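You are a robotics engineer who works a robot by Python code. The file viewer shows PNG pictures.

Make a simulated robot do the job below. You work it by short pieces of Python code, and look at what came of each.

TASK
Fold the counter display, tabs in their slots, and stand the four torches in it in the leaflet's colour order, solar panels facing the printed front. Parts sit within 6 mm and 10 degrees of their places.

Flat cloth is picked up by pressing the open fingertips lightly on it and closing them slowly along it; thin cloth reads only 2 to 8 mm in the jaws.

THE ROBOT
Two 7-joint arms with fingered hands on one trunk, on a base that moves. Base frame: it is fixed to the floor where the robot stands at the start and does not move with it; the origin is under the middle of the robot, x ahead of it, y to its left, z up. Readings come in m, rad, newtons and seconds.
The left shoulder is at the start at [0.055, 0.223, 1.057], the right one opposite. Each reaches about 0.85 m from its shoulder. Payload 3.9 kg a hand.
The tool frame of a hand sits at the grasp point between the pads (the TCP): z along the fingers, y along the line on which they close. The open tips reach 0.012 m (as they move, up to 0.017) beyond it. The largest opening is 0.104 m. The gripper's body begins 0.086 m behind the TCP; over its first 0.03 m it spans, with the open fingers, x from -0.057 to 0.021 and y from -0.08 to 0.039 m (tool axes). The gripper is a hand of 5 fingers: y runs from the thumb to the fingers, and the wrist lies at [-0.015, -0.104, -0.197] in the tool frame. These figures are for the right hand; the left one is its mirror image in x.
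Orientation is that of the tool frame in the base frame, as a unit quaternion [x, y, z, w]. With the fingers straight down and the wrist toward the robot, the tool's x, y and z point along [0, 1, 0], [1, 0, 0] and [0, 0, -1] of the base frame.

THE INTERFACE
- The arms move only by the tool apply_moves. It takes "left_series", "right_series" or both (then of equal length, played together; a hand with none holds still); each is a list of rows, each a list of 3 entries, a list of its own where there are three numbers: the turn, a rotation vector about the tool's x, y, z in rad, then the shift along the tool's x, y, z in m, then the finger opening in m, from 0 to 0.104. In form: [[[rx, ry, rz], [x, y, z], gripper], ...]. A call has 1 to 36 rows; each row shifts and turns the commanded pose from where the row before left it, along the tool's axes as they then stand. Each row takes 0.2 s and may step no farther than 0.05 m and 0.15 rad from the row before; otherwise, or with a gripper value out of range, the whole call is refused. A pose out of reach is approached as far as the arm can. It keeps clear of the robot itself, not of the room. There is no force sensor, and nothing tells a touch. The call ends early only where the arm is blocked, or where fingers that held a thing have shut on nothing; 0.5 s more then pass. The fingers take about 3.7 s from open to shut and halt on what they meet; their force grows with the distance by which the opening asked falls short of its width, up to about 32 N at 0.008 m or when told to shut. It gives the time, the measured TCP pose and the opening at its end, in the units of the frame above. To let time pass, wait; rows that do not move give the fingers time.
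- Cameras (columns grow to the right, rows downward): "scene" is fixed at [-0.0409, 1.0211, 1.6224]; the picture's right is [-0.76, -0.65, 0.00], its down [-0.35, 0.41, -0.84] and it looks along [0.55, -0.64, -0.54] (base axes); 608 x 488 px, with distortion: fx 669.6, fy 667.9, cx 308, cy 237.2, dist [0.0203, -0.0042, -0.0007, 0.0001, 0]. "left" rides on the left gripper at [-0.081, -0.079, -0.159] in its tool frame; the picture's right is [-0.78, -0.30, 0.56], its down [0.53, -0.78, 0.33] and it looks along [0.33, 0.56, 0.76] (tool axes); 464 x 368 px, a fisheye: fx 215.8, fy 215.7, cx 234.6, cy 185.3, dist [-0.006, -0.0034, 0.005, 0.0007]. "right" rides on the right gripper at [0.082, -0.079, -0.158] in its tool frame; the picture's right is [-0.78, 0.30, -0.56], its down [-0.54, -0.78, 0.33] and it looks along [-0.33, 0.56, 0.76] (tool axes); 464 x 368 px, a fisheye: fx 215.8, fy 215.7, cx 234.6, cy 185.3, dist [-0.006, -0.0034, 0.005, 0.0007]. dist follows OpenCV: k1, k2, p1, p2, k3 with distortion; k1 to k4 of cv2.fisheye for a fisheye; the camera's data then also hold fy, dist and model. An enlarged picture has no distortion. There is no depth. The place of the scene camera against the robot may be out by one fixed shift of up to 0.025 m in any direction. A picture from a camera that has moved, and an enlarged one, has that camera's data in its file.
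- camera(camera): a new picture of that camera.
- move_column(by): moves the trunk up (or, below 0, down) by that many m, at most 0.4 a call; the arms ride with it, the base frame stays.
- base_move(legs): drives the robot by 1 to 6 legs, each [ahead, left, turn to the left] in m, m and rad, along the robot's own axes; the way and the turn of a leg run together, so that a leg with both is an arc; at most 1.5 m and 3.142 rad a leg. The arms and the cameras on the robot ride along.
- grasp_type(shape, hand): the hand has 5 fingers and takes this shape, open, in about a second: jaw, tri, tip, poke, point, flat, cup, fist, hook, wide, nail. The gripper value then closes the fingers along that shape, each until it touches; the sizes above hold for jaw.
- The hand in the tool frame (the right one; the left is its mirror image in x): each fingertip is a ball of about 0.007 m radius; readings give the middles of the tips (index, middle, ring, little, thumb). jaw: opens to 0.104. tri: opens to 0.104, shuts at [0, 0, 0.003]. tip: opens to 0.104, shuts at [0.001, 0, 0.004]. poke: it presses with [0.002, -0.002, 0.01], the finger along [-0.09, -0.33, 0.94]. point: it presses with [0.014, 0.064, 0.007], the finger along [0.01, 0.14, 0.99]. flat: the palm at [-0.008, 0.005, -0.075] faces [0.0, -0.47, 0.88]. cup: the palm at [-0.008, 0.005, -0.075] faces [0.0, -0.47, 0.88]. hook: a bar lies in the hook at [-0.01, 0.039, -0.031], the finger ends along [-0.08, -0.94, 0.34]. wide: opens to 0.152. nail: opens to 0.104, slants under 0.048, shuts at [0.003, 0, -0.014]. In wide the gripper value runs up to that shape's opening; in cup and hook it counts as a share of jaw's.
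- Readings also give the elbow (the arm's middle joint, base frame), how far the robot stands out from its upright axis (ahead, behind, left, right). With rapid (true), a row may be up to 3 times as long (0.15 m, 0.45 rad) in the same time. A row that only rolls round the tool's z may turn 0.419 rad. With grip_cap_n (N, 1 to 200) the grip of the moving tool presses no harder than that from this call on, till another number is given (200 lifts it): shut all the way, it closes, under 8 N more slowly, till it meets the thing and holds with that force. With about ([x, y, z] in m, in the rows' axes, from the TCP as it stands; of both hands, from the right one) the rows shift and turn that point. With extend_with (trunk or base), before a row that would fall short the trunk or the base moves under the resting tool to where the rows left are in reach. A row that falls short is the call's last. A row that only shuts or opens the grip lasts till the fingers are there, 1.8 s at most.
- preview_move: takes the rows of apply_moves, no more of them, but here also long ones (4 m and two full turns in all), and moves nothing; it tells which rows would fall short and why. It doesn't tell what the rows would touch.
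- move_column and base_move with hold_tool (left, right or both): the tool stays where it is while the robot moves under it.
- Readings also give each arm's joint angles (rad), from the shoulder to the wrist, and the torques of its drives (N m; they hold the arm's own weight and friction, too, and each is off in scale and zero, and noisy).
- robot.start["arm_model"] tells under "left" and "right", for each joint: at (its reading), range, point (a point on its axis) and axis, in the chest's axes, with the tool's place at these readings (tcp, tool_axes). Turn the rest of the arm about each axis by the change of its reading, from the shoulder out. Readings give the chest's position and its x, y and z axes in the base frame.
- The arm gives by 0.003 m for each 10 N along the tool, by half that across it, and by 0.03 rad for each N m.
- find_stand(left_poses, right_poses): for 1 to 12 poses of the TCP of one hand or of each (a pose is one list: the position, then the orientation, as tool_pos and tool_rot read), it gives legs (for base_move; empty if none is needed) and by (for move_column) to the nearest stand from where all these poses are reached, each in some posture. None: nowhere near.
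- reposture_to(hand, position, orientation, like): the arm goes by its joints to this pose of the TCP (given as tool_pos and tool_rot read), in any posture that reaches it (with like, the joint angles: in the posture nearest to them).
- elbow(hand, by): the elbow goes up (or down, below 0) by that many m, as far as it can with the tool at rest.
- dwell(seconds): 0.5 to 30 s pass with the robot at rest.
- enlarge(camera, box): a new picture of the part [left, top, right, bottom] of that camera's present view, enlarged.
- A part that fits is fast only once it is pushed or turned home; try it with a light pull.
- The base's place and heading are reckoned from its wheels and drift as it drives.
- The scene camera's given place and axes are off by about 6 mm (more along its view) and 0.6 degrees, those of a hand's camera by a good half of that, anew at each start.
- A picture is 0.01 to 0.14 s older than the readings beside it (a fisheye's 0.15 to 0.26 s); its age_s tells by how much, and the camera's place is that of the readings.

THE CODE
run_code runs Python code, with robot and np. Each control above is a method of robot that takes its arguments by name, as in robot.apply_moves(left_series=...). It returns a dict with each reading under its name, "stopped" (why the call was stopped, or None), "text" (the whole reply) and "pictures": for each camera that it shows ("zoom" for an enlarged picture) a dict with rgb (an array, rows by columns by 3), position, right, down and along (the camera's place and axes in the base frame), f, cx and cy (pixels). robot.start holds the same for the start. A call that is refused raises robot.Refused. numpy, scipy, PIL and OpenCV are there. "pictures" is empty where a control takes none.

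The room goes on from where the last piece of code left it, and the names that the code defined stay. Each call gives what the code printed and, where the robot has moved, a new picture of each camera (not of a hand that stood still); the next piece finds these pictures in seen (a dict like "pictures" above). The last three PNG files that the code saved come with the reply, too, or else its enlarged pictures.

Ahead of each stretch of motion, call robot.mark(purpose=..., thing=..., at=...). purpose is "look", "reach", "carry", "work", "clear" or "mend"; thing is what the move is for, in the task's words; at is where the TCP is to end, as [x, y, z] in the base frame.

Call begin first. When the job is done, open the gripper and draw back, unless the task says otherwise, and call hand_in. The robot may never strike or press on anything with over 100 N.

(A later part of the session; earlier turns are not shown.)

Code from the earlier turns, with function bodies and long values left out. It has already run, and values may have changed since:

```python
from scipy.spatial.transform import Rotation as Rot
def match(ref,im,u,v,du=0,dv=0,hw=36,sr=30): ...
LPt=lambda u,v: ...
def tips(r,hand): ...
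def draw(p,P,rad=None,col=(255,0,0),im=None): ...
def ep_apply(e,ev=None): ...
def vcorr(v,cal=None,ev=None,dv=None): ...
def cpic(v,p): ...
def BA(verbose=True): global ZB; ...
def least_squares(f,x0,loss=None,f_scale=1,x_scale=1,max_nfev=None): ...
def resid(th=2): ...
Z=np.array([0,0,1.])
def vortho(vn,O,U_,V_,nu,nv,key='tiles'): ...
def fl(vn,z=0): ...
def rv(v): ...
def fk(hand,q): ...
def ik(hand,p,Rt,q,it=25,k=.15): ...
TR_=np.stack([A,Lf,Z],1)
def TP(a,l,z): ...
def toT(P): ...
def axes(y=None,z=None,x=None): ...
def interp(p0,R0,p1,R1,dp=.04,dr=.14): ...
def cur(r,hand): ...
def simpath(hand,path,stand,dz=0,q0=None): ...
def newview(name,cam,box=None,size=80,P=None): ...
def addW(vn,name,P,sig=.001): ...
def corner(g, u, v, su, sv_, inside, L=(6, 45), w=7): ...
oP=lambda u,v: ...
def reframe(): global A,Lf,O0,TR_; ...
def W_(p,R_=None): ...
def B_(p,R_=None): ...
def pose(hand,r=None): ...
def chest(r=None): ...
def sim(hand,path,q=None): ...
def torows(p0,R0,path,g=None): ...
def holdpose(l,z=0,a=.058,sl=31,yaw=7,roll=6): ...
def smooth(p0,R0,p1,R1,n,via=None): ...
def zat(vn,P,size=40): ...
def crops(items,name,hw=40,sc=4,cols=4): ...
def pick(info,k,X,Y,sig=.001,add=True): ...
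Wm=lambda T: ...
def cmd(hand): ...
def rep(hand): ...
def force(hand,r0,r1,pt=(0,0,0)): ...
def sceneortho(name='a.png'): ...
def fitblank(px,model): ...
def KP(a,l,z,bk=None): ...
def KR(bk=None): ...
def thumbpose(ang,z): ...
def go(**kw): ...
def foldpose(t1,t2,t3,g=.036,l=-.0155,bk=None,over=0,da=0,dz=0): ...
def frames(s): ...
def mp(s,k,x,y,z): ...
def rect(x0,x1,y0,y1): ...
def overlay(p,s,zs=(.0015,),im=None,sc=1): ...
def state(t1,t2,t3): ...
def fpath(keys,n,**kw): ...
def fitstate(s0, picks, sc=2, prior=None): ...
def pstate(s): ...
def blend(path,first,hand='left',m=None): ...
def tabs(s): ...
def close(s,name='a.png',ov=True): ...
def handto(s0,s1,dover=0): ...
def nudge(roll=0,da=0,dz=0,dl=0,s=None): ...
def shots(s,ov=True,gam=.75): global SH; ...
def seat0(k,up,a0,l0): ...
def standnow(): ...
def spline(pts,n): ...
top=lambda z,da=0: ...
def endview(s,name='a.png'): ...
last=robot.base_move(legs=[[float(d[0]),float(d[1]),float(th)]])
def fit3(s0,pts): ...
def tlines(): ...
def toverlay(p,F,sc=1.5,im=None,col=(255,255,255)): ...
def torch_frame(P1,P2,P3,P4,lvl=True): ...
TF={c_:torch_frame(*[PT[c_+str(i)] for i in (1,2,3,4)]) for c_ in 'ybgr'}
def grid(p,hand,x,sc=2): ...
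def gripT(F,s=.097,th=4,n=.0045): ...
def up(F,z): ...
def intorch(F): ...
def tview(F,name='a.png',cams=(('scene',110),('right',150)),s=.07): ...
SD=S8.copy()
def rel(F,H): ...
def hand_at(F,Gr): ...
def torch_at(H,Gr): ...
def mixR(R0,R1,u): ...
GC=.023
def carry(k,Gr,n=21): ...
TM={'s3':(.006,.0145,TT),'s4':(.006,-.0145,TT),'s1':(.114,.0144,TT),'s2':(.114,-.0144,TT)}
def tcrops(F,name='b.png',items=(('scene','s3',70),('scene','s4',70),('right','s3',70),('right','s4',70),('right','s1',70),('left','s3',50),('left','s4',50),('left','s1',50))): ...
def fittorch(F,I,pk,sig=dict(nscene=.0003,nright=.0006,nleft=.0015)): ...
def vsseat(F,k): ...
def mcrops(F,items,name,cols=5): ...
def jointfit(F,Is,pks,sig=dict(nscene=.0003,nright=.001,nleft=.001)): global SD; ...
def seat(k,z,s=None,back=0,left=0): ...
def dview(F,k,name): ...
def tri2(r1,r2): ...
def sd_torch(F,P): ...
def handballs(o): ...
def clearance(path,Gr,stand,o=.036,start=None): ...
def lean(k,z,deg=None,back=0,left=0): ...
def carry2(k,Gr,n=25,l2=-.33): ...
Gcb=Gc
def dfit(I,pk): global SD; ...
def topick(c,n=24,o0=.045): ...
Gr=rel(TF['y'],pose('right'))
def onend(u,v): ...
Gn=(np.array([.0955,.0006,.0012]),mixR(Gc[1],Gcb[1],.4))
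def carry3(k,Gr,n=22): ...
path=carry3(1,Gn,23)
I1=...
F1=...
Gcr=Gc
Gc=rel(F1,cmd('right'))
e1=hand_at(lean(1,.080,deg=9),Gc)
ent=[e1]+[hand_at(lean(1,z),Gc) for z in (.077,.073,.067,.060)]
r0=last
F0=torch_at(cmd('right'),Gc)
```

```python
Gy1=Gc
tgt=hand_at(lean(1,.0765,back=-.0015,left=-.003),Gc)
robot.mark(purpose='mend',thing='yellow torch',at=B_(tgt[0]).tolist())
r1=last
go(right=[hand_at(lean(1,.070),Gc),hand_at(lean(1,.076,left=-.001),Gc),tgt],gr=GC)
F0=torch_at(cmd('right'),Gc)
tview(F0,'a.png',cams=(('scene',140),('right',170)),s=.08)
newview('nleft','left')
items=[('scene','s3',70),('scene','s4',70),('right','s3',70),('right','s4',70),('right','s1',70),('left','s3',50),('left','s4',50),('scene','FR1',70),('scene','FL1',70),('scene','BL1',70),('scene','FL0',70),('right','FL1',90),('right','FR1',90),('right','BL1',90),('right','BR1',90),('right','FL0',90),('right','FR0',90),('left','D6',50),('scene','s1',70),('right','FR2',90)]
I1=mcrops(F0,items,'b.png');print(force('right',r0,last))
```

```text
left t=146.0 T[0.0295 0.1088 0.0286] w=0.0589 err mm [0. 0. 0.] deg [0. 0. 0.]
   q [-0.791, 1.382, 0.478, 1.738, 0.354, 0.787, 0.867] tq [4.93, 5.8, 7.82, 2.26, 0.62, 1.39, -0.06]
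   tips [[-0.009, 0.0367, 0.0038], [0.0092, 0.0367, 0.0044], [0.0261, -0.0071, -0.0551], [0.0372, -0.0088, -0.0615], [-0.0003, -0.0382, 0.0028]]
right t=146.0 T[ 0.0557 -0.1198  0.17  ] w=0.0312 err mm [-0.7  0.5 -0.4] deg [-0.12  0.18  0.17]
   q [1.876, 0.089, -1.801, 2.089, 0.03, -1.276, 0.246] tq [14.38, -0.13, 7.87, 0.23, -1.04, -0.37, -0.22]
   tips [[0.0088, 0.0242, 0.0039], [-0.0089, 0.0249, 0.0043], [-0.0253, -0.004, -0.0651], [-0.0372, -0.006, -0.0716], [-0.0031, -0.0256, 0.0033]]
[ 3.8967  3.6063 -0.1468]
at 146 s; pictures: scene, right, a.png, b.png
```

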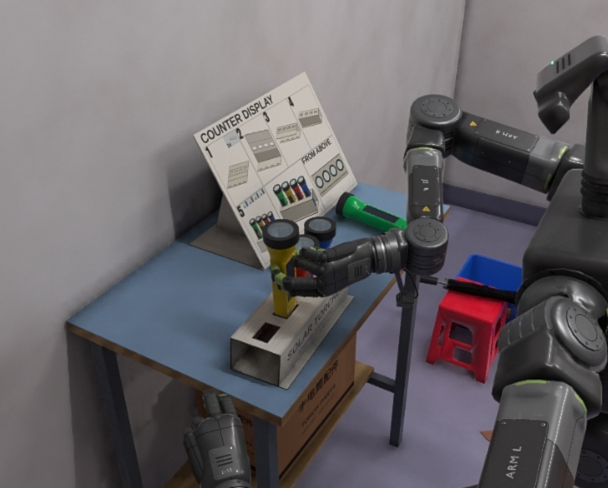

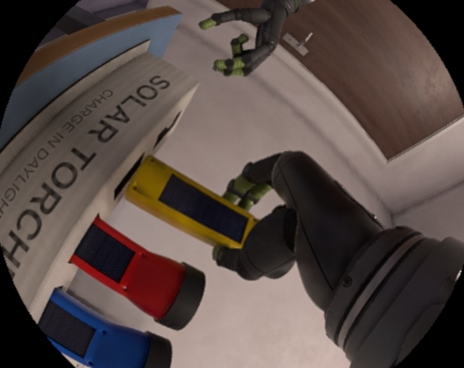

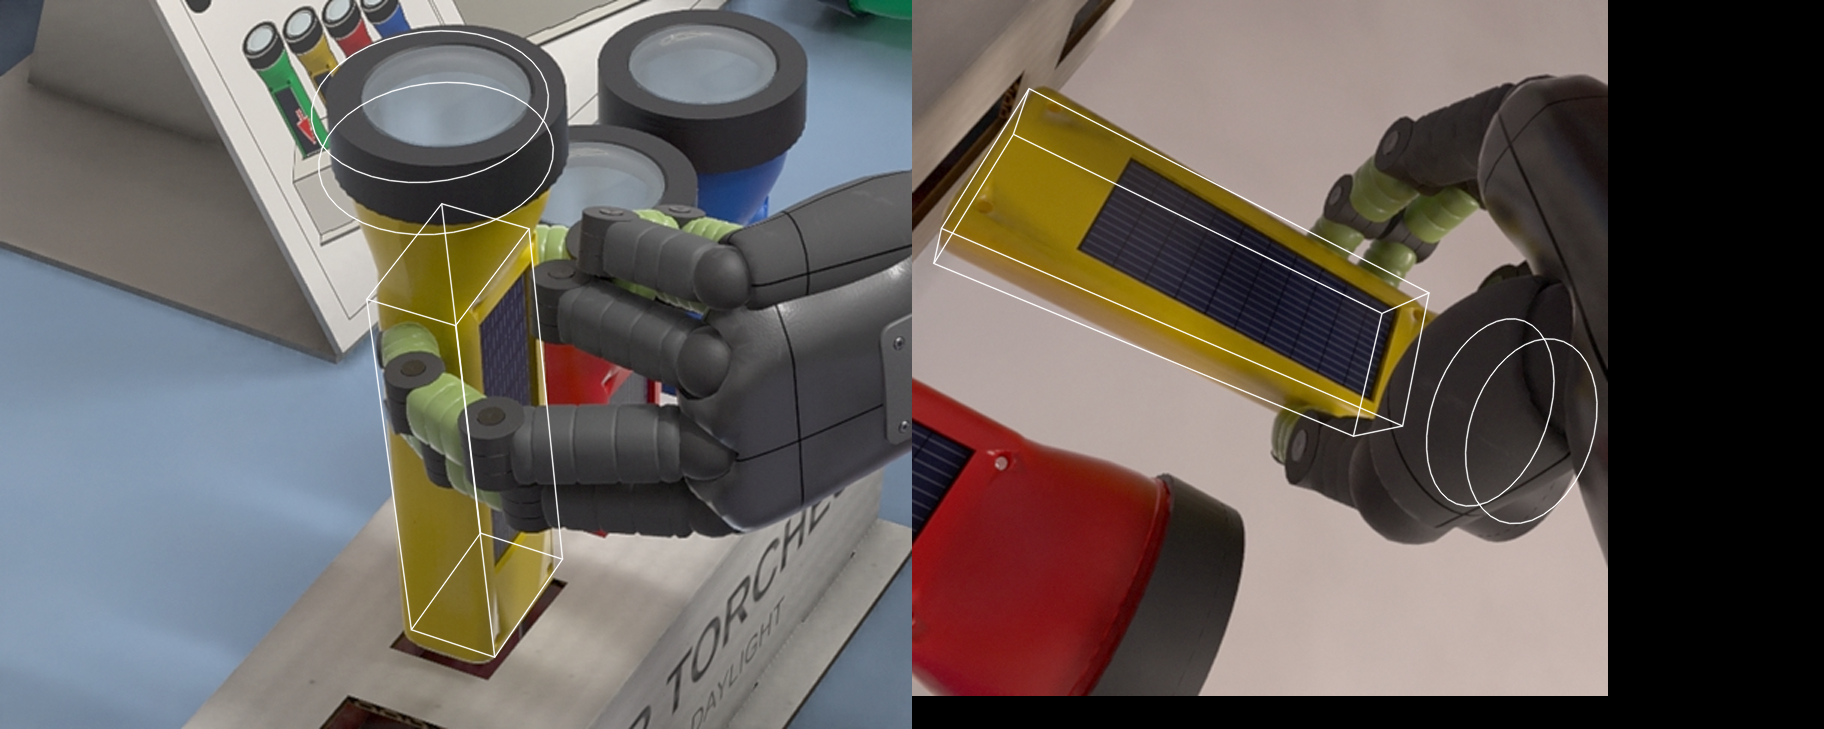

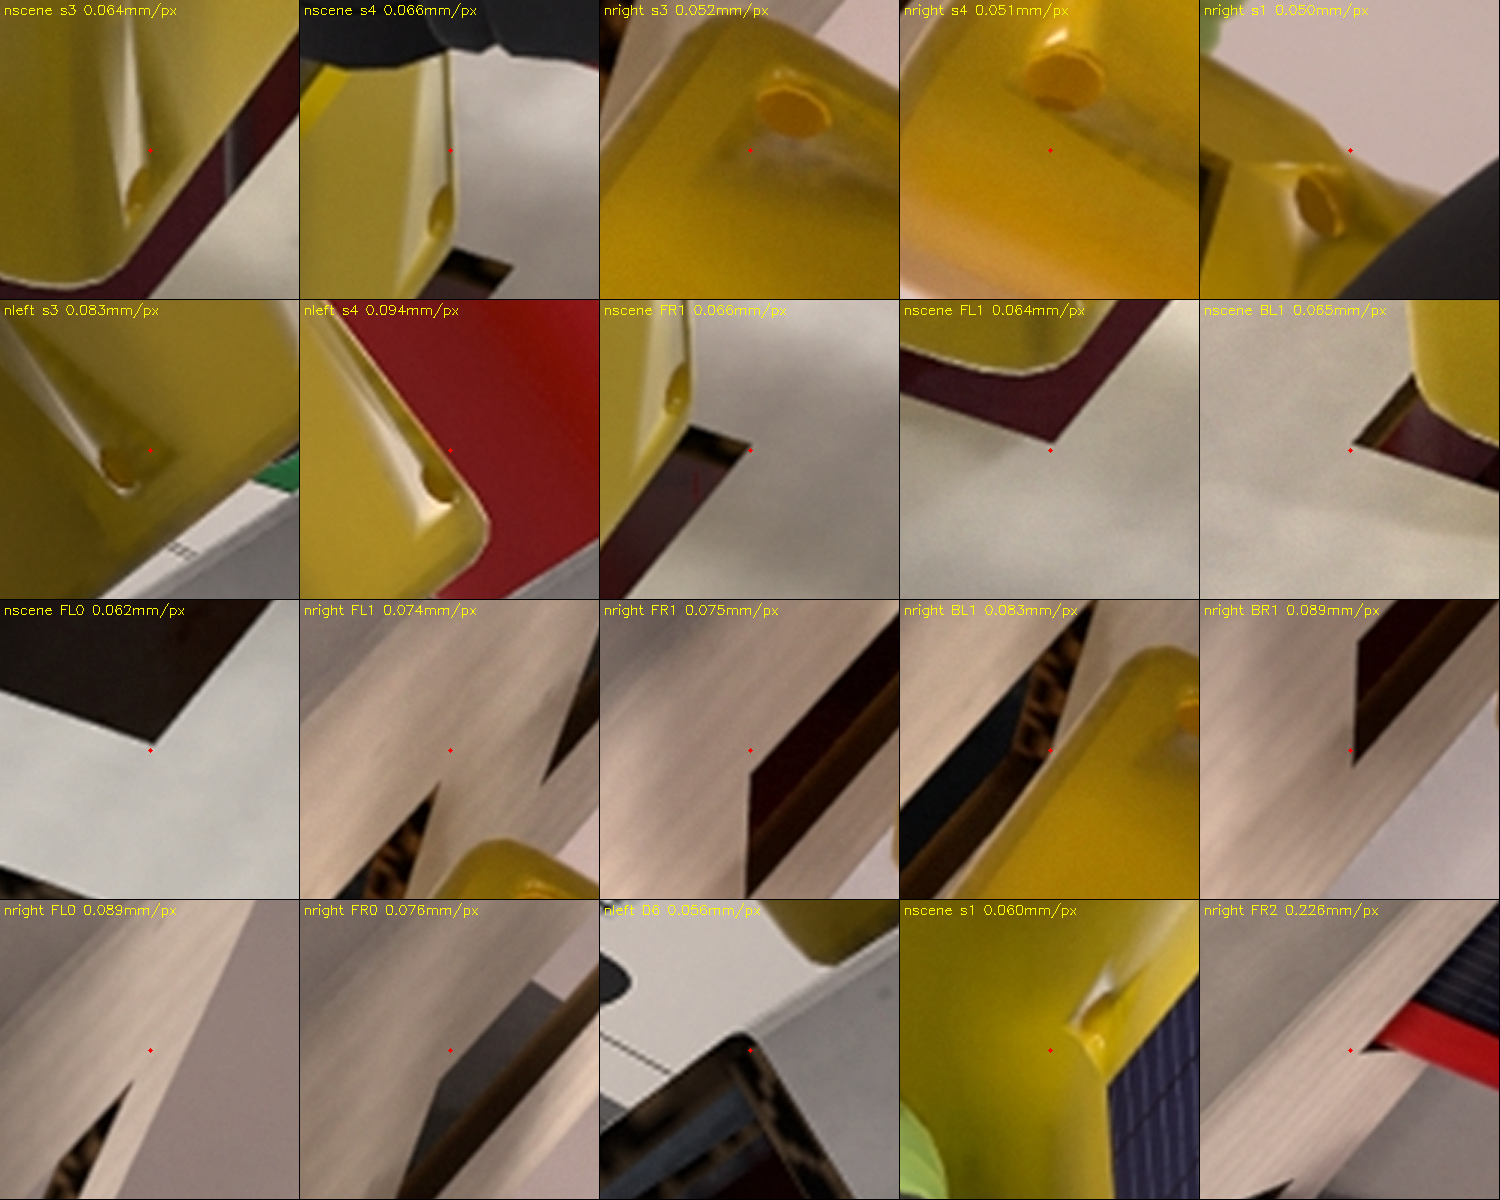

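```python
F1=jointfit(F0,[I1],[{0:(139,190),1:(440,209),2:(793,110),3:(1063,78),4:(1321,203),5:(117,468),6:(439,484),7:(752,444),8:(1054,444),9:(1351,444),10:(154,745),11:(441,781),12:(750,773),14:(1353,768),15:(134,1078),16:(440,1080),17:(748,1040),18:(1099,1017),19:(1360,1053)}])
vsseat(F1,1);vsseat(lean(1,.0765),1)
Gy2=rel(F1,cmd('right'))
for G_ in (Gcb,Gcr,Gy1,Gy2): print(G_[0],np.degrees(Rot.from_matrix(G_[1]@Gr[1].T).as_rotvec()))
tview(F1,'a.png',cams=(('scene',140),('left',110)),s=.09)
```

```text
res/sig [0.5 0.4 0.5 0.2 0.7 0.7 0.3 0.4 0.3 0.4 0.8 0.6 0.6 0.5 0.1 0.6 0.6 0.7 0.4] sd [0.2 0.3 0.1]
right cam [-3.2 -1.2 -0.5] [0.22 0.02 0.09] display [-0.1 -1.   3.5]
tail vs hole middle (back,left,up) mm [-2.7  2.8 75.2] turn about (back,left,up) deg [-4.2 -0.2 -0.1]
tail vs hole middle (back,left,up) mm [-0.   1.  76.4] turn about (back,left,up) deg [-8. -0. -0.]
[0.0952 0.0001 0.0024] [-0.2964  0.5913 -0.5742]
[0.094  0.0013 0.0007] [-0.5197  0.1947 -1.2908]
[ 0.095  -0.0001  0.0031] [-0.0623 -0.3561 -5.1397]
[0.0956 0.0021 0.0018] [-0.1084 -0.1836 -1.3514]
at 146 s; pictures: a.png
```

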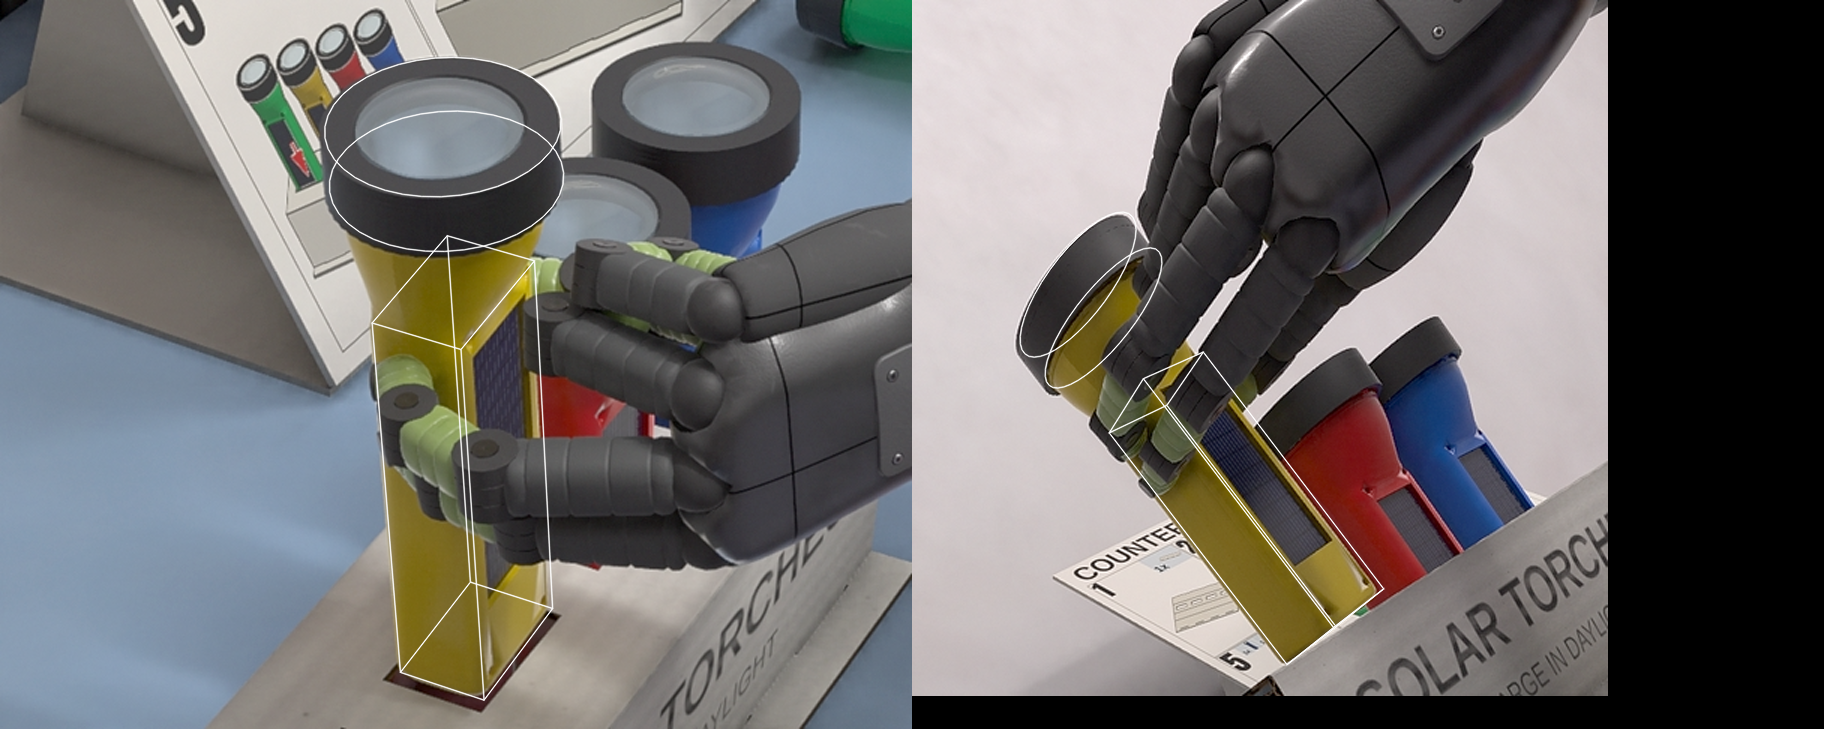

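```python
Gc=Gy2
ent=[hand_at(lean(1,z,deg=d,back=-.0003,left=-.0003),Gc) for z,d in ((.075,4.6),(.073,5),(.070,5.2),(.067,5.4),(.064,5.6))]
clearance(ent,Gc,[seat(2,0,left=.001)])
robot.mark(purpose='carry',thing='yellow torch',at=B_(hand_at(seat(1,0),Gc)[0]).tolist())
r0=last
go(right=ent,gr=GC)
F0=torch_at(cmd('right'),Gc)
tview(F0,'a.png',cams=(('scene',120),('right',170)),s=.07)
dview(None,1,'b.png')
print(force('right',r0,last))
```

```text
[0.059, -0.122, 0.17] step 0.003 0.008 hand 7 torch 23 tail [0.062, -0.132, 0.075]
[0.059, -0.122, 0.168] step 0.002 0.007 hand 7 torch 23 tail [0.062, -0.132, 0.073]
[0.059, -0.122, 0.165] step 0.003 0.003 hand 6 torch 24 tail [0.062, -0.132, 0.07]
[0.059, -0.121, 0.162] step 0.003 0.003 hand 6 torch 24 tail [0.062, -0.132, 0.067]
[0.059, -0.121, 0.159] step 0.003 0.003 hand 7 torch 25 tail [0.062, -0.133, 0.064]
left t=147.4 T[0.0297 0.1089 0.0286] w=0.0589 err mm [0. 0. 0.] deg [0. 0. 0.]
   q [-0.791, 1.384, 0.478, 1.737, 0.356, 0.789, 0.866] tq [4.26, 5.64, 8.66, 2.74, 0.6, 1.28, -0.03]
   tips [[-0.009, 0.0367, 0.0038], [0.0092, 0.0367, 0.0044], [0.0261, -0.0071, -0.0551], [0.0372, -0.0088, -0.0615], [-0.0003, -0.0382, 0.0028]]
right t=147.4 T[ 0.059  -0.1204  0.1585] w=0.0312 err mm [-0.1  1.  -0.5] deg [-0.02  0.01  0.08]
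   q [1.864, 0.091, -1.822, 2.079, 0.021, -1.267, 0.234] tq [14.0, 0.12, 7.17, -0.28, -1.26, -0.18, -0.11]
   tips [[0.0088, 0.0242, 0.0039], [-0.0089, 0.0249, 0.0043], [-0.0253, -0.004, -0.0651], [-0.0372, -0.006, -0.0716], [-0.0031, -0.0256, 0.0033]]
[-2.1769 -2.4195  0.3708]
at 147 s; pictures: scene, right, a.png, b.png
```

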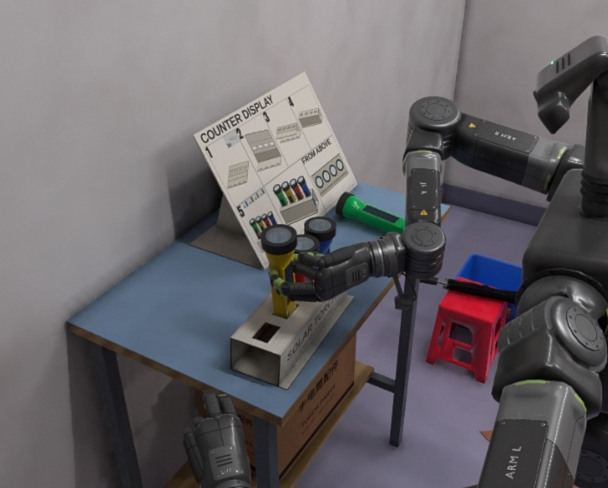

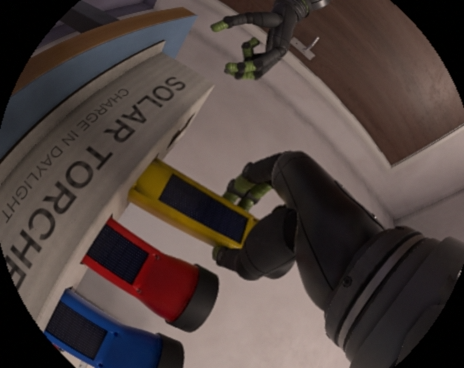

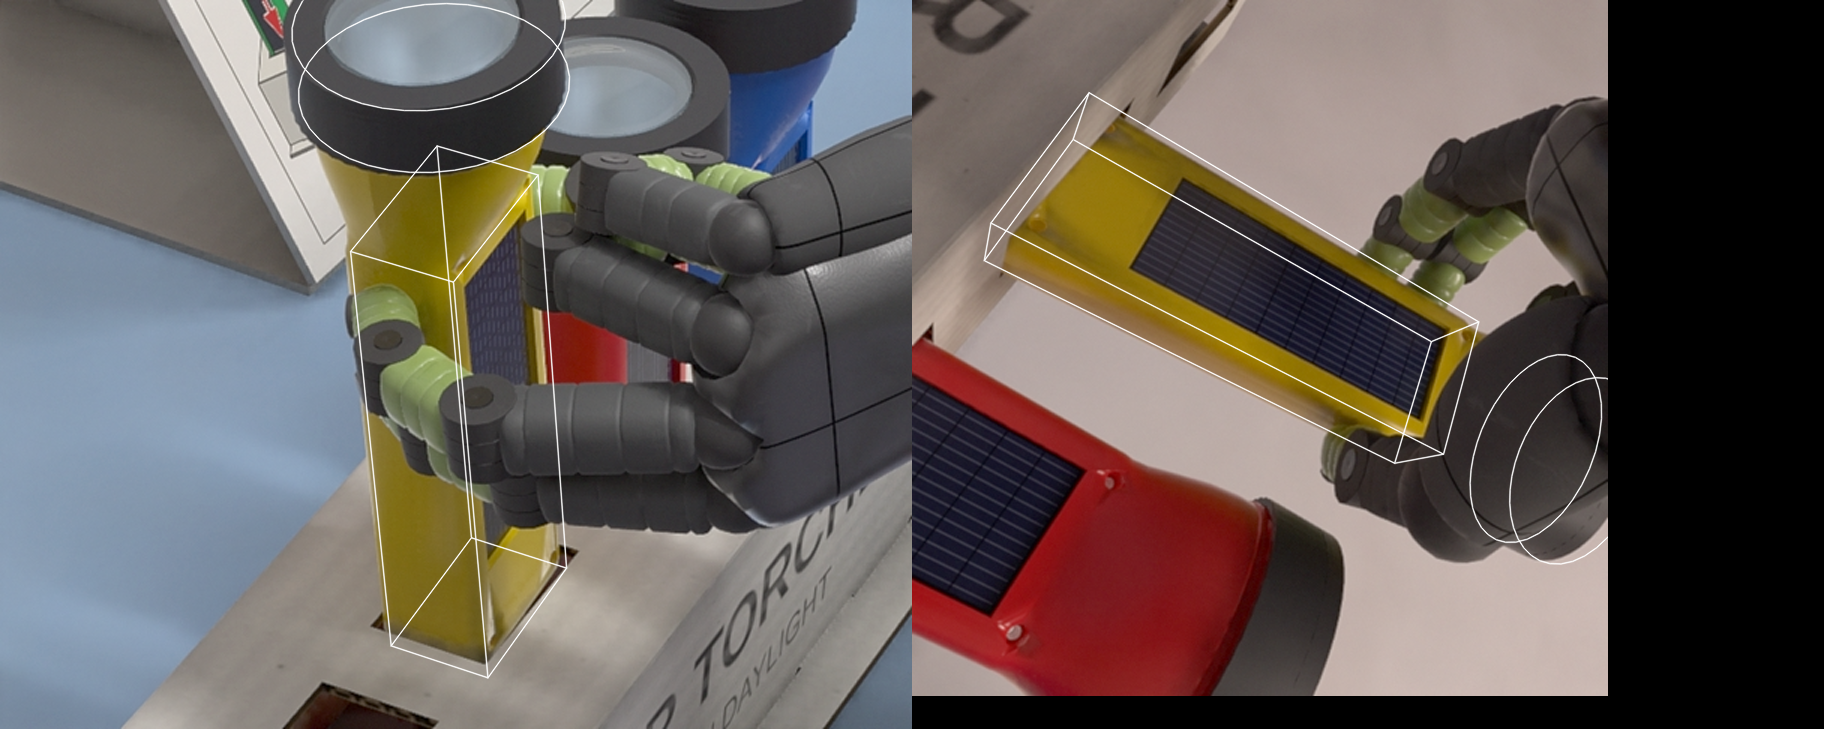

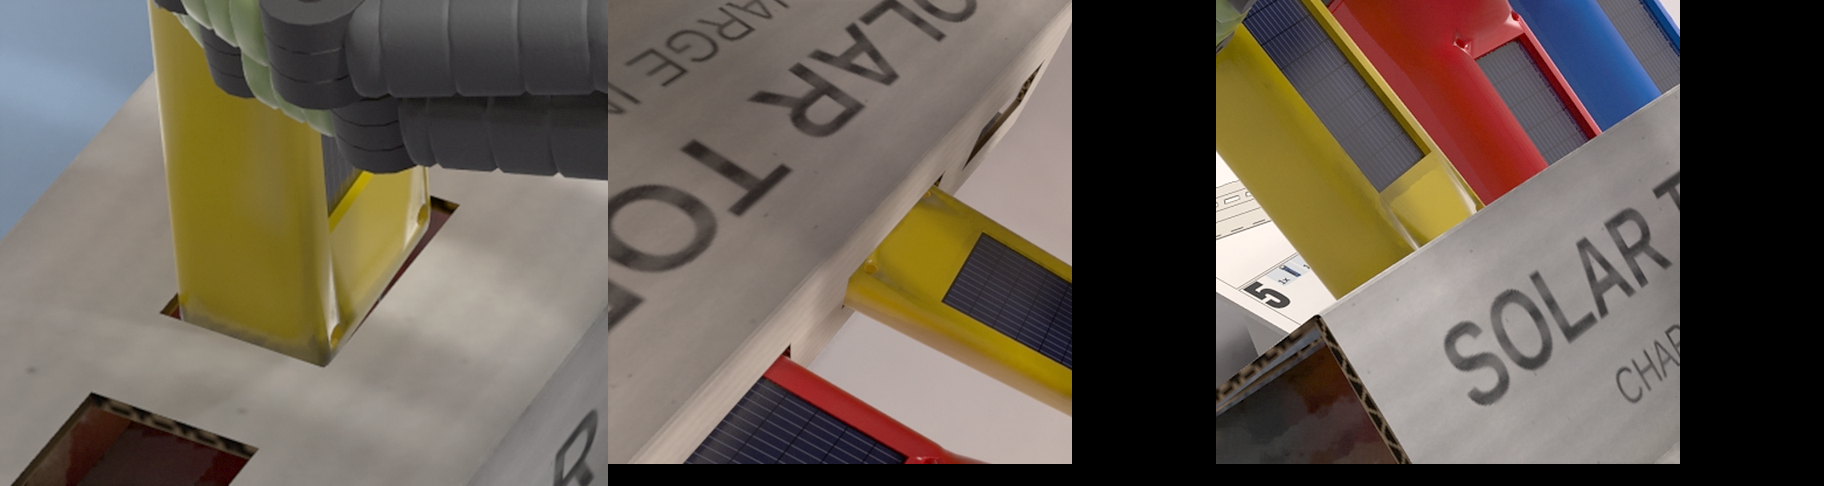

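```python
zs=[.057,.049,.041,.033,.025,.018,.011,.006,.002,.0003]
dn=[hand_at(lean(1,z,deg=np.interp(z,[.008,.036,.06],[0,6.5,5.8]),back=np.interp(z,[.0,.02],[.0002,-.0006]),left=-.0008),Gc) for z in zs]
clearance(dn,Gc,[seat(2,0,left=.001)])
r0=last
go(right=dn,gr=GC)
F0=torch_at(cmd('right'),Gc)
dview(None,1,'a.png')
tview(seat(1,0),'b.png',cams=(('scene',130),('left',110)),s=.11)
print(force('right',r0,last))
```

```text
[0.059, -0.122, 0.152] step 0.007 0.005 hand 6 torch 24 tail [0.061, -0.134, 0.057]
[0.059, -0.123, 0.144] step 0.008 0.004 hand 6 torch 23 tail [0.061, -0.135, 0.049]
[0.059, -0.123, 0.136] step 0.008 0.004 hand 6 torch 23 tail [0.062, -0.136, 0.041]
[0.059, -0.125, 0.128] step 0.008 0.01 hand 8 torch 21 tail [0.062, -0.136, 0.033]
[0.059, -0.127, 0.12] step 0.008 0.032 hand 8 torch 17 tail [0.062, -0.136, 0.025]
[0.059, -0.129, 0.114] step 0.007 0.028 hand 6 torch 11 tail [0.062, -0.135, 0.018]
[0.06, -0.13, 0.107] step 0.007 0.028 hand 4 torch 8 tail [0.062, -0.133, 0.011]
[0.06, -0.131, 0.102] step 0.005 0.012 hand 4 torch 7 tail [0.062, -0.133, 0.006]
[0.06, -0.131, 0.098] step 0.004 0.0 hand 4 torch 7 tail [0.062, -0.133, 0.002]
[0.06, -0.131, 0.096] step 0.002 0.0 hand 4 torch 7 tail [0.062, -0.133, 0.0]
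left t=149.7 T[0.0295 0.1089 0.0286] w=0.0589 err mm [0. 0. 0.] deg [0. 0. 0.]
   q [-0.791, 1.384, 0.478, 1.737, 0.356, 0.789, 0.867] tq [4.91, 6.32, 8.21, 2.39, 0.61, 1.36, -0.06]
   tips [[-0.009, 0.0367, 0.0038], [0.0092, 0.0367, 0.0044], [0.0261, -0.0071, -0.0551], [0.0372, -0.0088, -0.0615], [-0.0003, -0.0382, 0.0028]]
right t=149.7 T[ 0.0616 -0.1296  0.0963] w=0.0312 err mm [1.5 1.1 0.4] deg [ 0.01 -0.13  0.13]
   q [1.702, 0.11, -1.944, 2.044, -0.264, -1.279, 0.38] tq [13.09, -1.45, 6.85, 0.99, -0.73, -0.26, -0.17]
   tips [[0.0088, 0.0242, 0.0039], [-0.0089, 0.0249, 0.0043], [-0.0253, -0.004, -0.0651], [-0.0372, -0.006, -0.0716], [-0.0031, -0.0256, 0.0033]]
[4.1265 3.4304 1.0762]
at 150 s; pictures: scene, right, a.png, b.png
```

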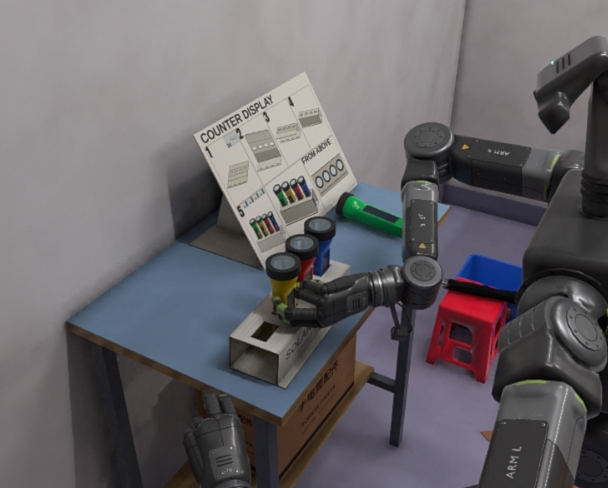

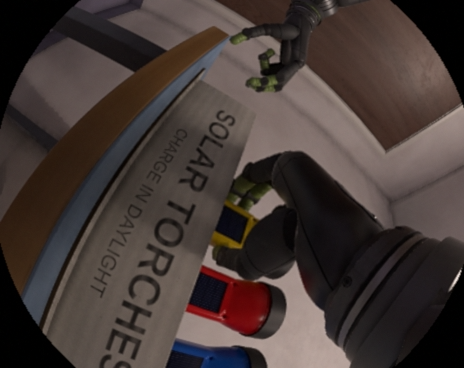

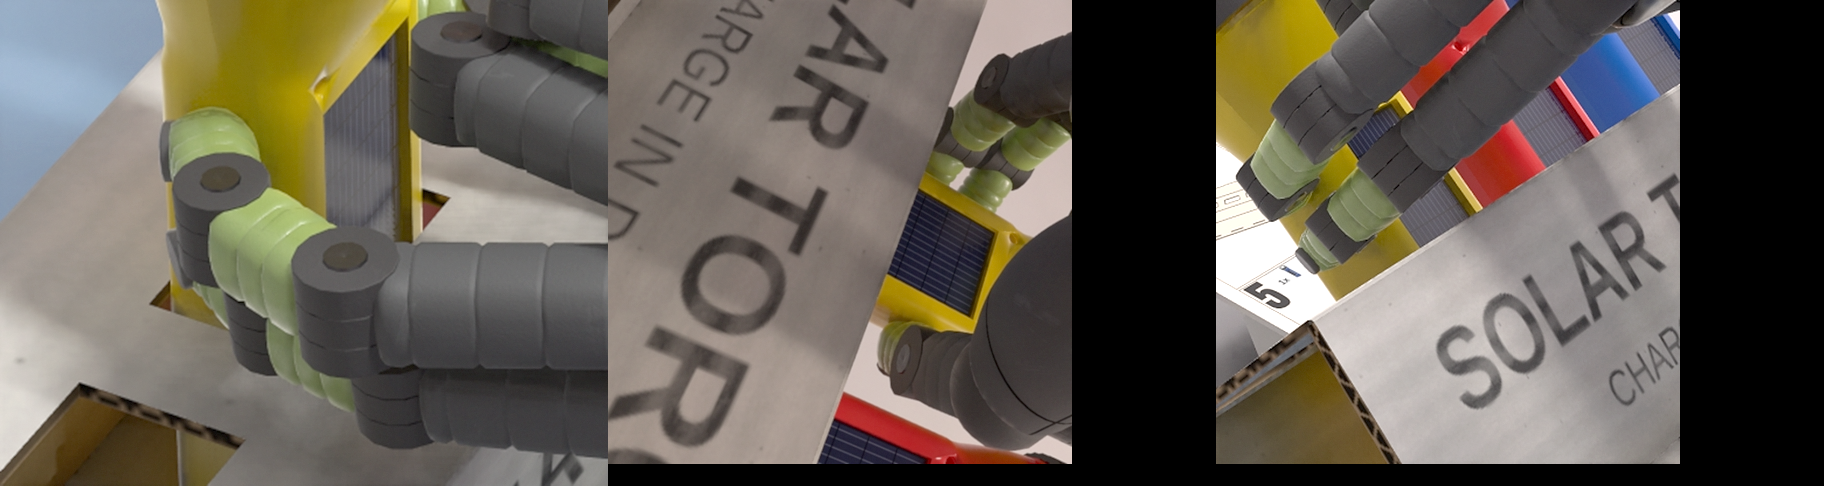

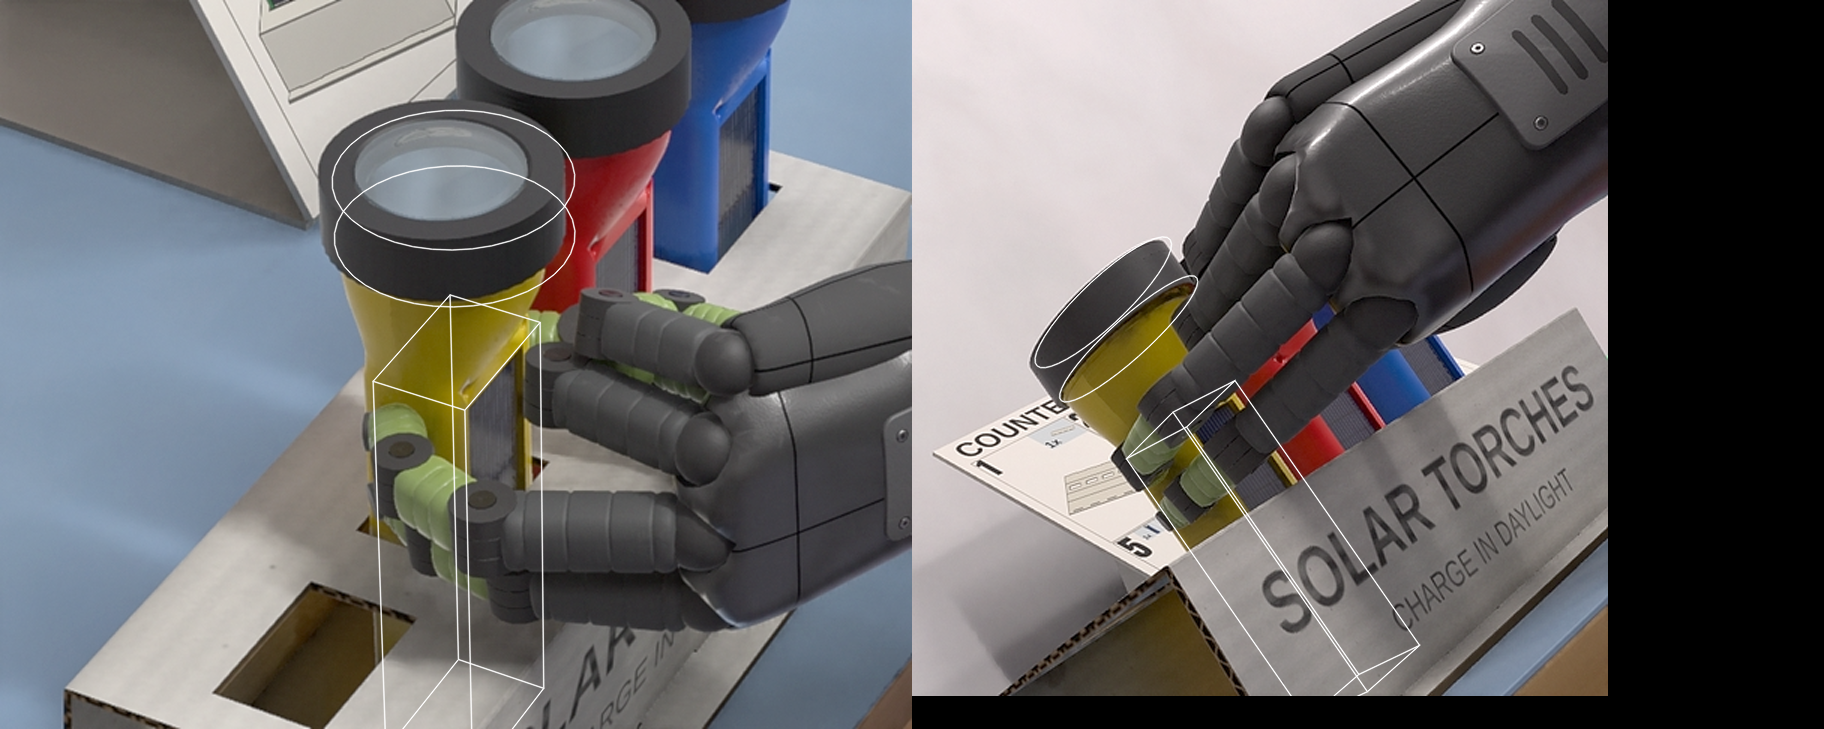

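```python
for c_ in ('scene','left','right'): newview('n'+c_,c_)
I1=mcrops(F0,[('scene','FL0',70),('scene','BL0',70),('scene','BR0',70),('scene','BL1',70),('scene','FR1',70),('scene','FR3',70),('scene','D4',70),('scene','s1',70),('right','s1',70),('right','D6',70),('right','D4',70),('left','D6',50),('left','D4',50),('left','s2',50),('left','s1',50)],'a.png')
```

```text
at 150 s; pictures: a.png
```

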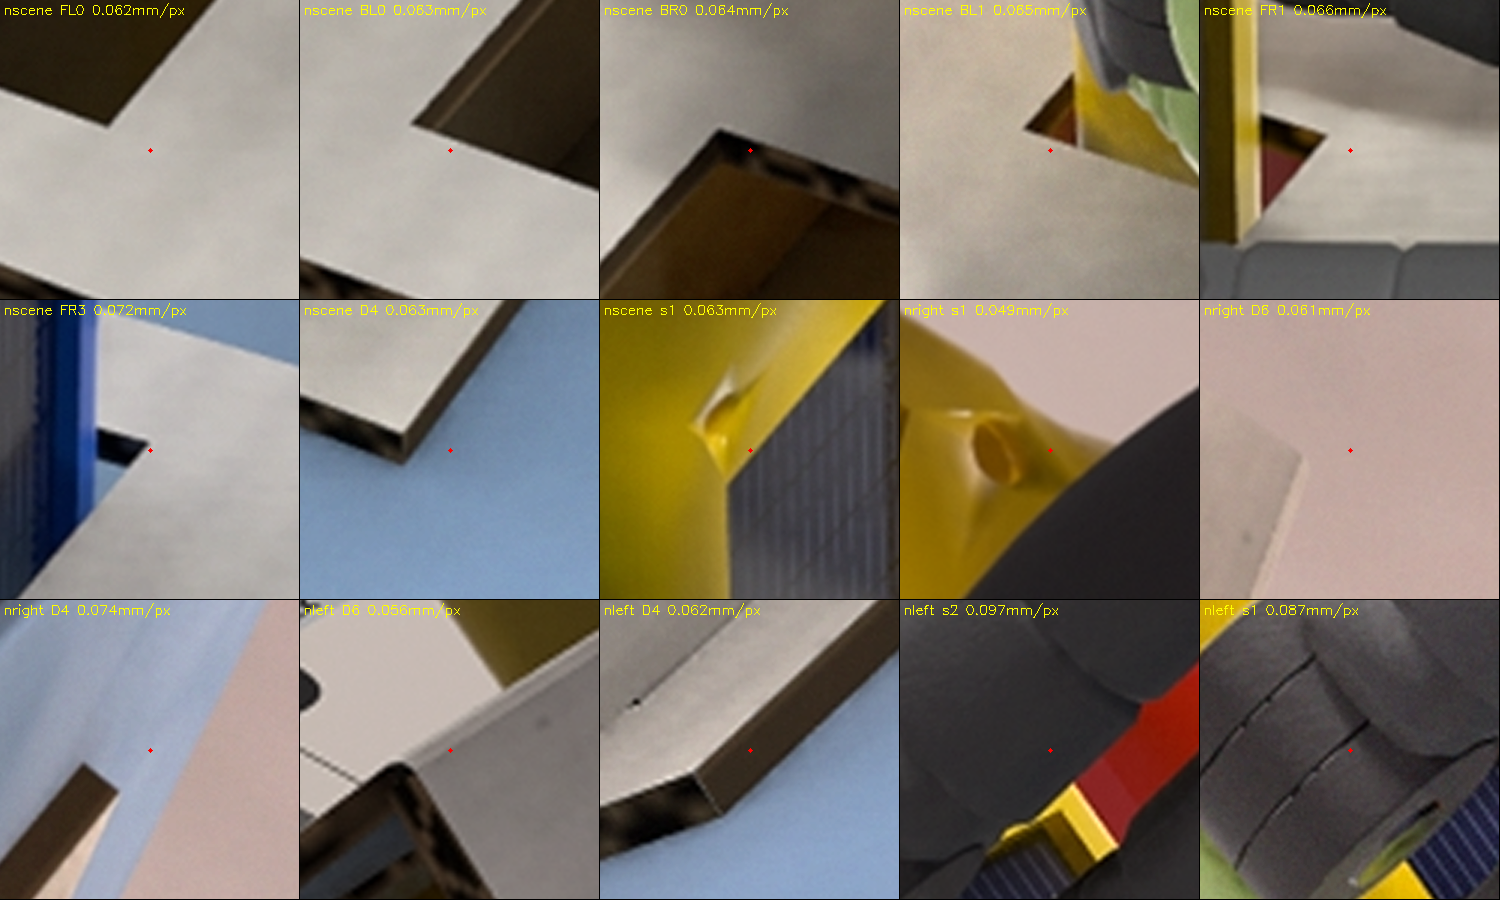

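```python
dfit(I1,{0:(108,128),1:(410,124),2:(719,128),3:(1023,129),4:(1328,135),5:(150,442),6:(404,433)})
F1=jointfit(F0,[I1],[{0:(108,128),1:(410,124),2:(719,128),3:(1023,129),4:(1328,135),5:(150,442),6:(404,433),7:(721,417),8:(996,451),9:(1302,457),10:(118,791),11:(407,768),12:(694,771)}])
vsseat(F1,1)
R0=TR_@rv([0,0,SD[2]]);S_=seat(1,0)
print('s1 vs nominal',((F1[0]+F1[1]@np.array(TM['s1'])-S_[0]-S_[1]@np.array(TM['s1']))@R0*1000).round(1))
```

```text
display moved [  3.5   0.  -12. ] res [0.04 0.12 0.06 0.07 0.06 0.13 0.21]
res/sig [0.1 0.4 0.2 0.3 0.3 0.5 0.7 0.1 0.1 1.  0.9 1.  1. ] sd [5.  5.  0.9]
right cam [-1.4 -2.8  0.8] [ 0.34  0.45 -0.05] display [-0.  0. -0.]
tail vs hole middle (back,left,up) mm [ 0.6 -1.9 -0.2] turn about (back,left,up) deg [0.3 0.4 0.7]
s1 vs nominal [ 1.3 -2.7 -0. ]
at 150 s; pictures: none, as the robot has not moved
```

```python
c0=cmd('right');Ad=(TR_@rv([0,0,SD[2]]))[:,0]
r0=last
go(right=[(c0[0]+Ad*.0008-Z*.0015,c0[1])],gr=GC,show=False);print(force('right',r0,last),toT(pose('right')[0]))
def topick(c,n=27,o0=.045):
    c0=cmd('right');g=gripT(TF[c]);Ad=(TR_@rv([0,0,SD[2]]))[:,0];l0=toT(c0[0])[1]
    w1=(c0[0]-Ad*.047+Z*.004,c0[1])
    w2=(TP(-.010,l0-.09,.145),mixR(c0[1],g[1],.38))
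    w3=(TP(.02,-.37,.15),mixR(c0[1],g[1],.72))
    P_=[(c0[0]-Ad*d+Z*d*.085,c0[1]) for d in (.012,.030,.047)]+spline([w1,w2,w3,up(g,.06),g],n-3)
    return [(p,R_,o0+(.058-o0)*min(1,max(0,(i-8)/3))) for i,(p,R_) in enumerate(P_)],g
path,g=topick('g',26)
robot.mark(purpose='clear',thing='yellow torch',at=B_(path[2][0]).tolist())
go(right=[cmd('right')],gr=.045)
clearance(path,None,[seat(3,0),seat(2,0),seat(1,0)])
print(robot.preview_move(right_series=torows(*cmd('right'),path,.058))['text'][:200])
dview(None,1,'a.png')
```

```text
[-2.2589 -1.6491  2.788 ] [ 0.0616 -0.1298  0.096 ]
left t=151.7 T[0.0296 0.109  0.0285] w=0.0589 err mm [0. 0. 0.] deg [0. 0. 0.]
   q [-0.791, 1.384, 0.478, 1.737, 0.356, 0.789, 0.867] tq [4.95, 5.85, 8.95, 2.62, 0.59, 1.37, -0.04]
   tips [[-0.009, 0.0367, 0.0038], [0.0092, 0.0367, 0.0044], [0.0261, -0.0071, -0.0551], [0.0372, -0.0088, -0.0615], [-0.0003, -0.0382, 0.0028]]
right t=151.7 T[ 0.0616 -0.1307  0.0937] w=0.0454 err mm [ 0.6 -0.  -0.7] deg [-0.07 -0.04  0.06]
   q [1.698, 0.112, -1.948, 2.042, -0.267, -1.278, 0.38] tq [14.03, -1.5, 7.31, 1.07, -0.99, -0.27, -0.18]
   tips [[0.009, 0.0298, 0.0048], [-0.0087, 0.0299, 0.0036], [-0.0248, -0.0064, -0.0574], [-0.0367, -0.008, -0.0653], [-0.0006, -0.0307, 0.0032]]
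[0.049, -0.131, 0.095] step 0.012 0.0 hand 0 torch 9000 tail None
[0.031, -0.132, 0.097] step 0.018 0.0 hand 2 torch 9000 tail None
[0.014, -0.133, 0.098] step 0.017 0.0 hand 16 torch 9000 tail None
[0.01, -0.141, 0.106] step 0.012 0.072 hand 27 torch 9000 tail None
[0.006, -0.151, 0.115] step 0.014 0.078 hand 25 torch 9000 tail None
[0.002, -0.163, 0.123] step 0.015 0.082 hand 25 torch 9000 tail None
[-0.001, -0.176, 0.131] step 0.016 0.085 hand 25 torch 9000 tail None
[-0.004, -0.191, 0.138] step 0.017 0.087 hand 29 torch 9000 tail None
[-0.007, -0.207, 0.143] step 0.017 0.088 hand 33 torch 9000 tail None
[-0.011, -0.225, 0.145] step 0.018 0.087 hand 33 torch 9000 tail None
[-0.011, -0.245, 0.147] step 0.02 0.087 hand 33 torch 9000 tail None
[-0.008, -0.268, 0.148] step 0.023 0.087 hand 34 torch 9000 tail None
[-0.003, -0.293, 0.149] step 0.026 0.085 hand 27 torch 9000 tail None
[0.005, -0.32, 0.149] step 0.028 0.082 hand 22 torch 9000 tail None
[0.013, -0.347, 0.15] step 0.028 0.078 hand 23 torch 9000 tail None
[0.021, -0.374, 0.15] step 0.028 0.073 hand 34 torch 9000 tail None
[0.033, -0.405, 0.148] step 0.034 0.076 hand 49 torch 9000 tail None
[0.049, -0.441, 0.142] step 0.04 0.079 hand 71 torch 9000 tail None
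[0.067, -0.477, 0.134] step 0.041 0.076 hand 101 torch 9000 tail None
[0.084, -0.51, 0.125] step 0.038 0.067 hand 135 torch 9000 tail None
[0.098, -0.537, 0.113] step 0.032 0.053 hand 165 torch 9000 tail None
[0.108, -0.555, 0.101] step 0.024 0.035 hand 192 torch 9000 tail None
[0.112, -0.563, 0.088] step 0.016 0.015 hand 211 torch 9000 tail None
[0.112, -0.564, 0.072] step 0.016 0.001 hand 220 torch 9000 tail None
[0.112, -0.564, 0.049] step 0.024 0.0 hand 221 torch 9000 tail None
[0.112, -0.564, 0.025] step 0.024 0.0 hand 221 torch 9000 tail None
every row is in reach
right fingertips at the last pose, as now bent (base frame): [[0.682, -0.002, 0.843], [0.7, 0.001, 0.843], [0.719, -0.032, 0.906], [0.731, -0.033, 0.912], [0.701, -0.06, 0.844]]
at 152 s; pictures: scene, right, a.png
```

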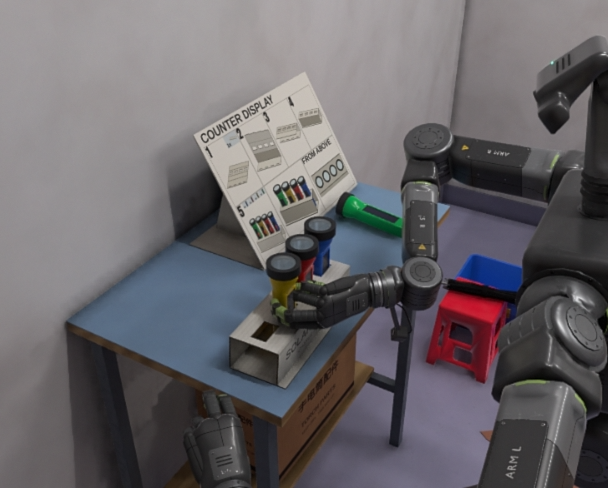

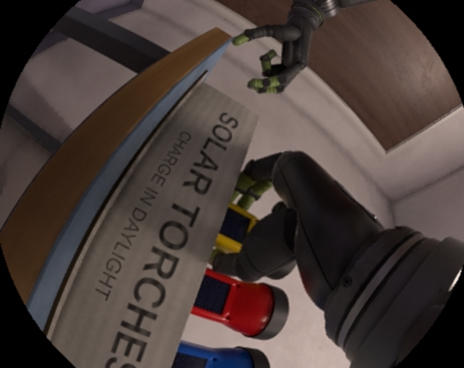

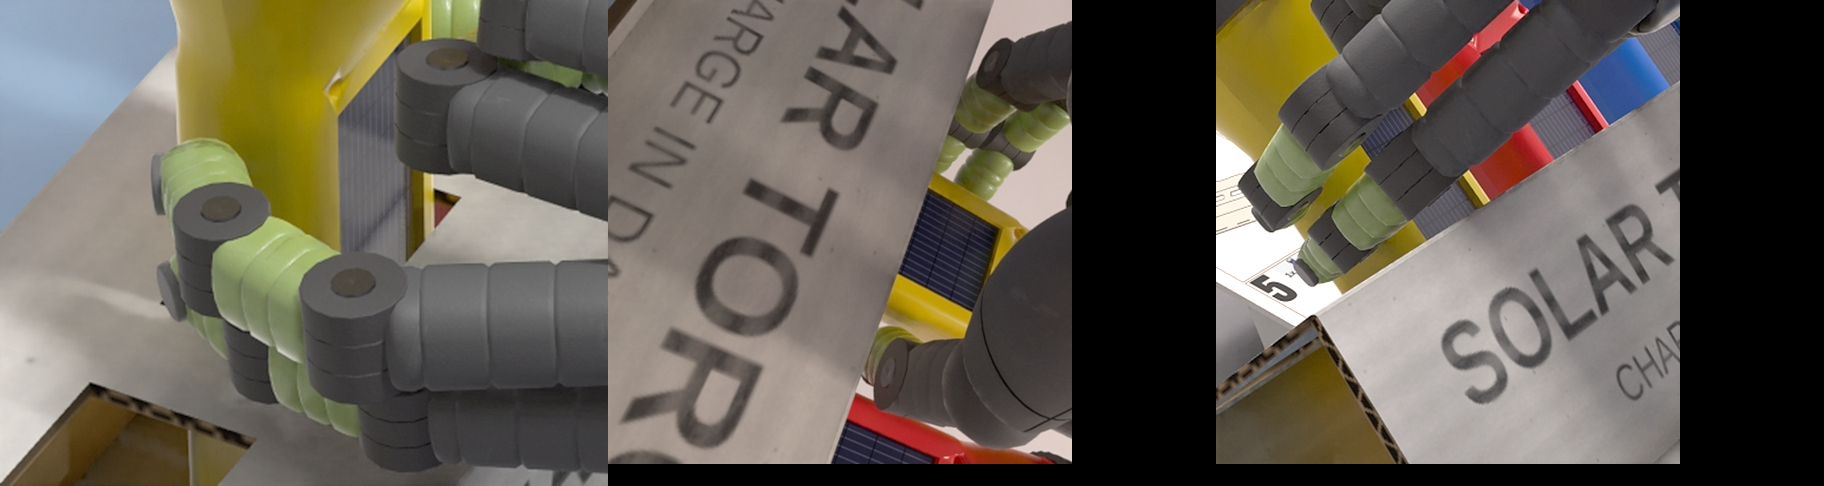

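```python
ok=go(right=path[:3],gr=.045,show=False)
if ok is not False:
    robot.mark(purpose='reach',thing='green torch',at=B_(g[0]).tolist())
    go(right=path[3:],gr=.058)
tview(TF['g'],'a.png',cams=(('scene',110),('right',200)),s=.08)
intorch(TF['g'])
```

```text
left t=157.7 T[0.0298 0.1083 0.0288] w=0.0589 err mm [0. 0. 0.] deg [0. 0. 0.]
   q [-0.789, 1.386, 0.471, 1.731, 0.36, 0.794, 0.864] tq [4.32, 5.57, 8.47, 2.88, 0.59, 1.25, -0.05]
   tips [[-0.009, 0.0367, 0.0038], [0.0092, 0.0367, 0.0044], [0.0261, -0.0071, -0.0551], [0.0372, -0.0088, -0.0615], [-0.0003, -0.0382, 0.0028]]
right t=157.7 T[ 0.1122 -0.5629  0.0231] w=0.0566 err mm [-0.1  0.8 -1.6] deg [-0.04  0.08  0.12]
   q [1.627, 1.019, -1.471, 1.421, 2.101, -1.285, -1.22] tq [13.96, 0.13, 7.89, 0.58, 0.69, 0.42, -0.18]
   tips [[0.0095, 0.0348, 0.0041], [-0.0092, 0.0359, 0.0041], [-0.0248, -0.0071, -0.0547], [-0.036, -0.0077, -0.062], [0.0002, -0.0372, 0.0021]]
tips in torch frame [[86.8, 35.6, -0.5], [105.5, 36.7, -1.9], [96.4, -36.4, 0.8]]
at 158 s; pictures: scene, right, a.png
```

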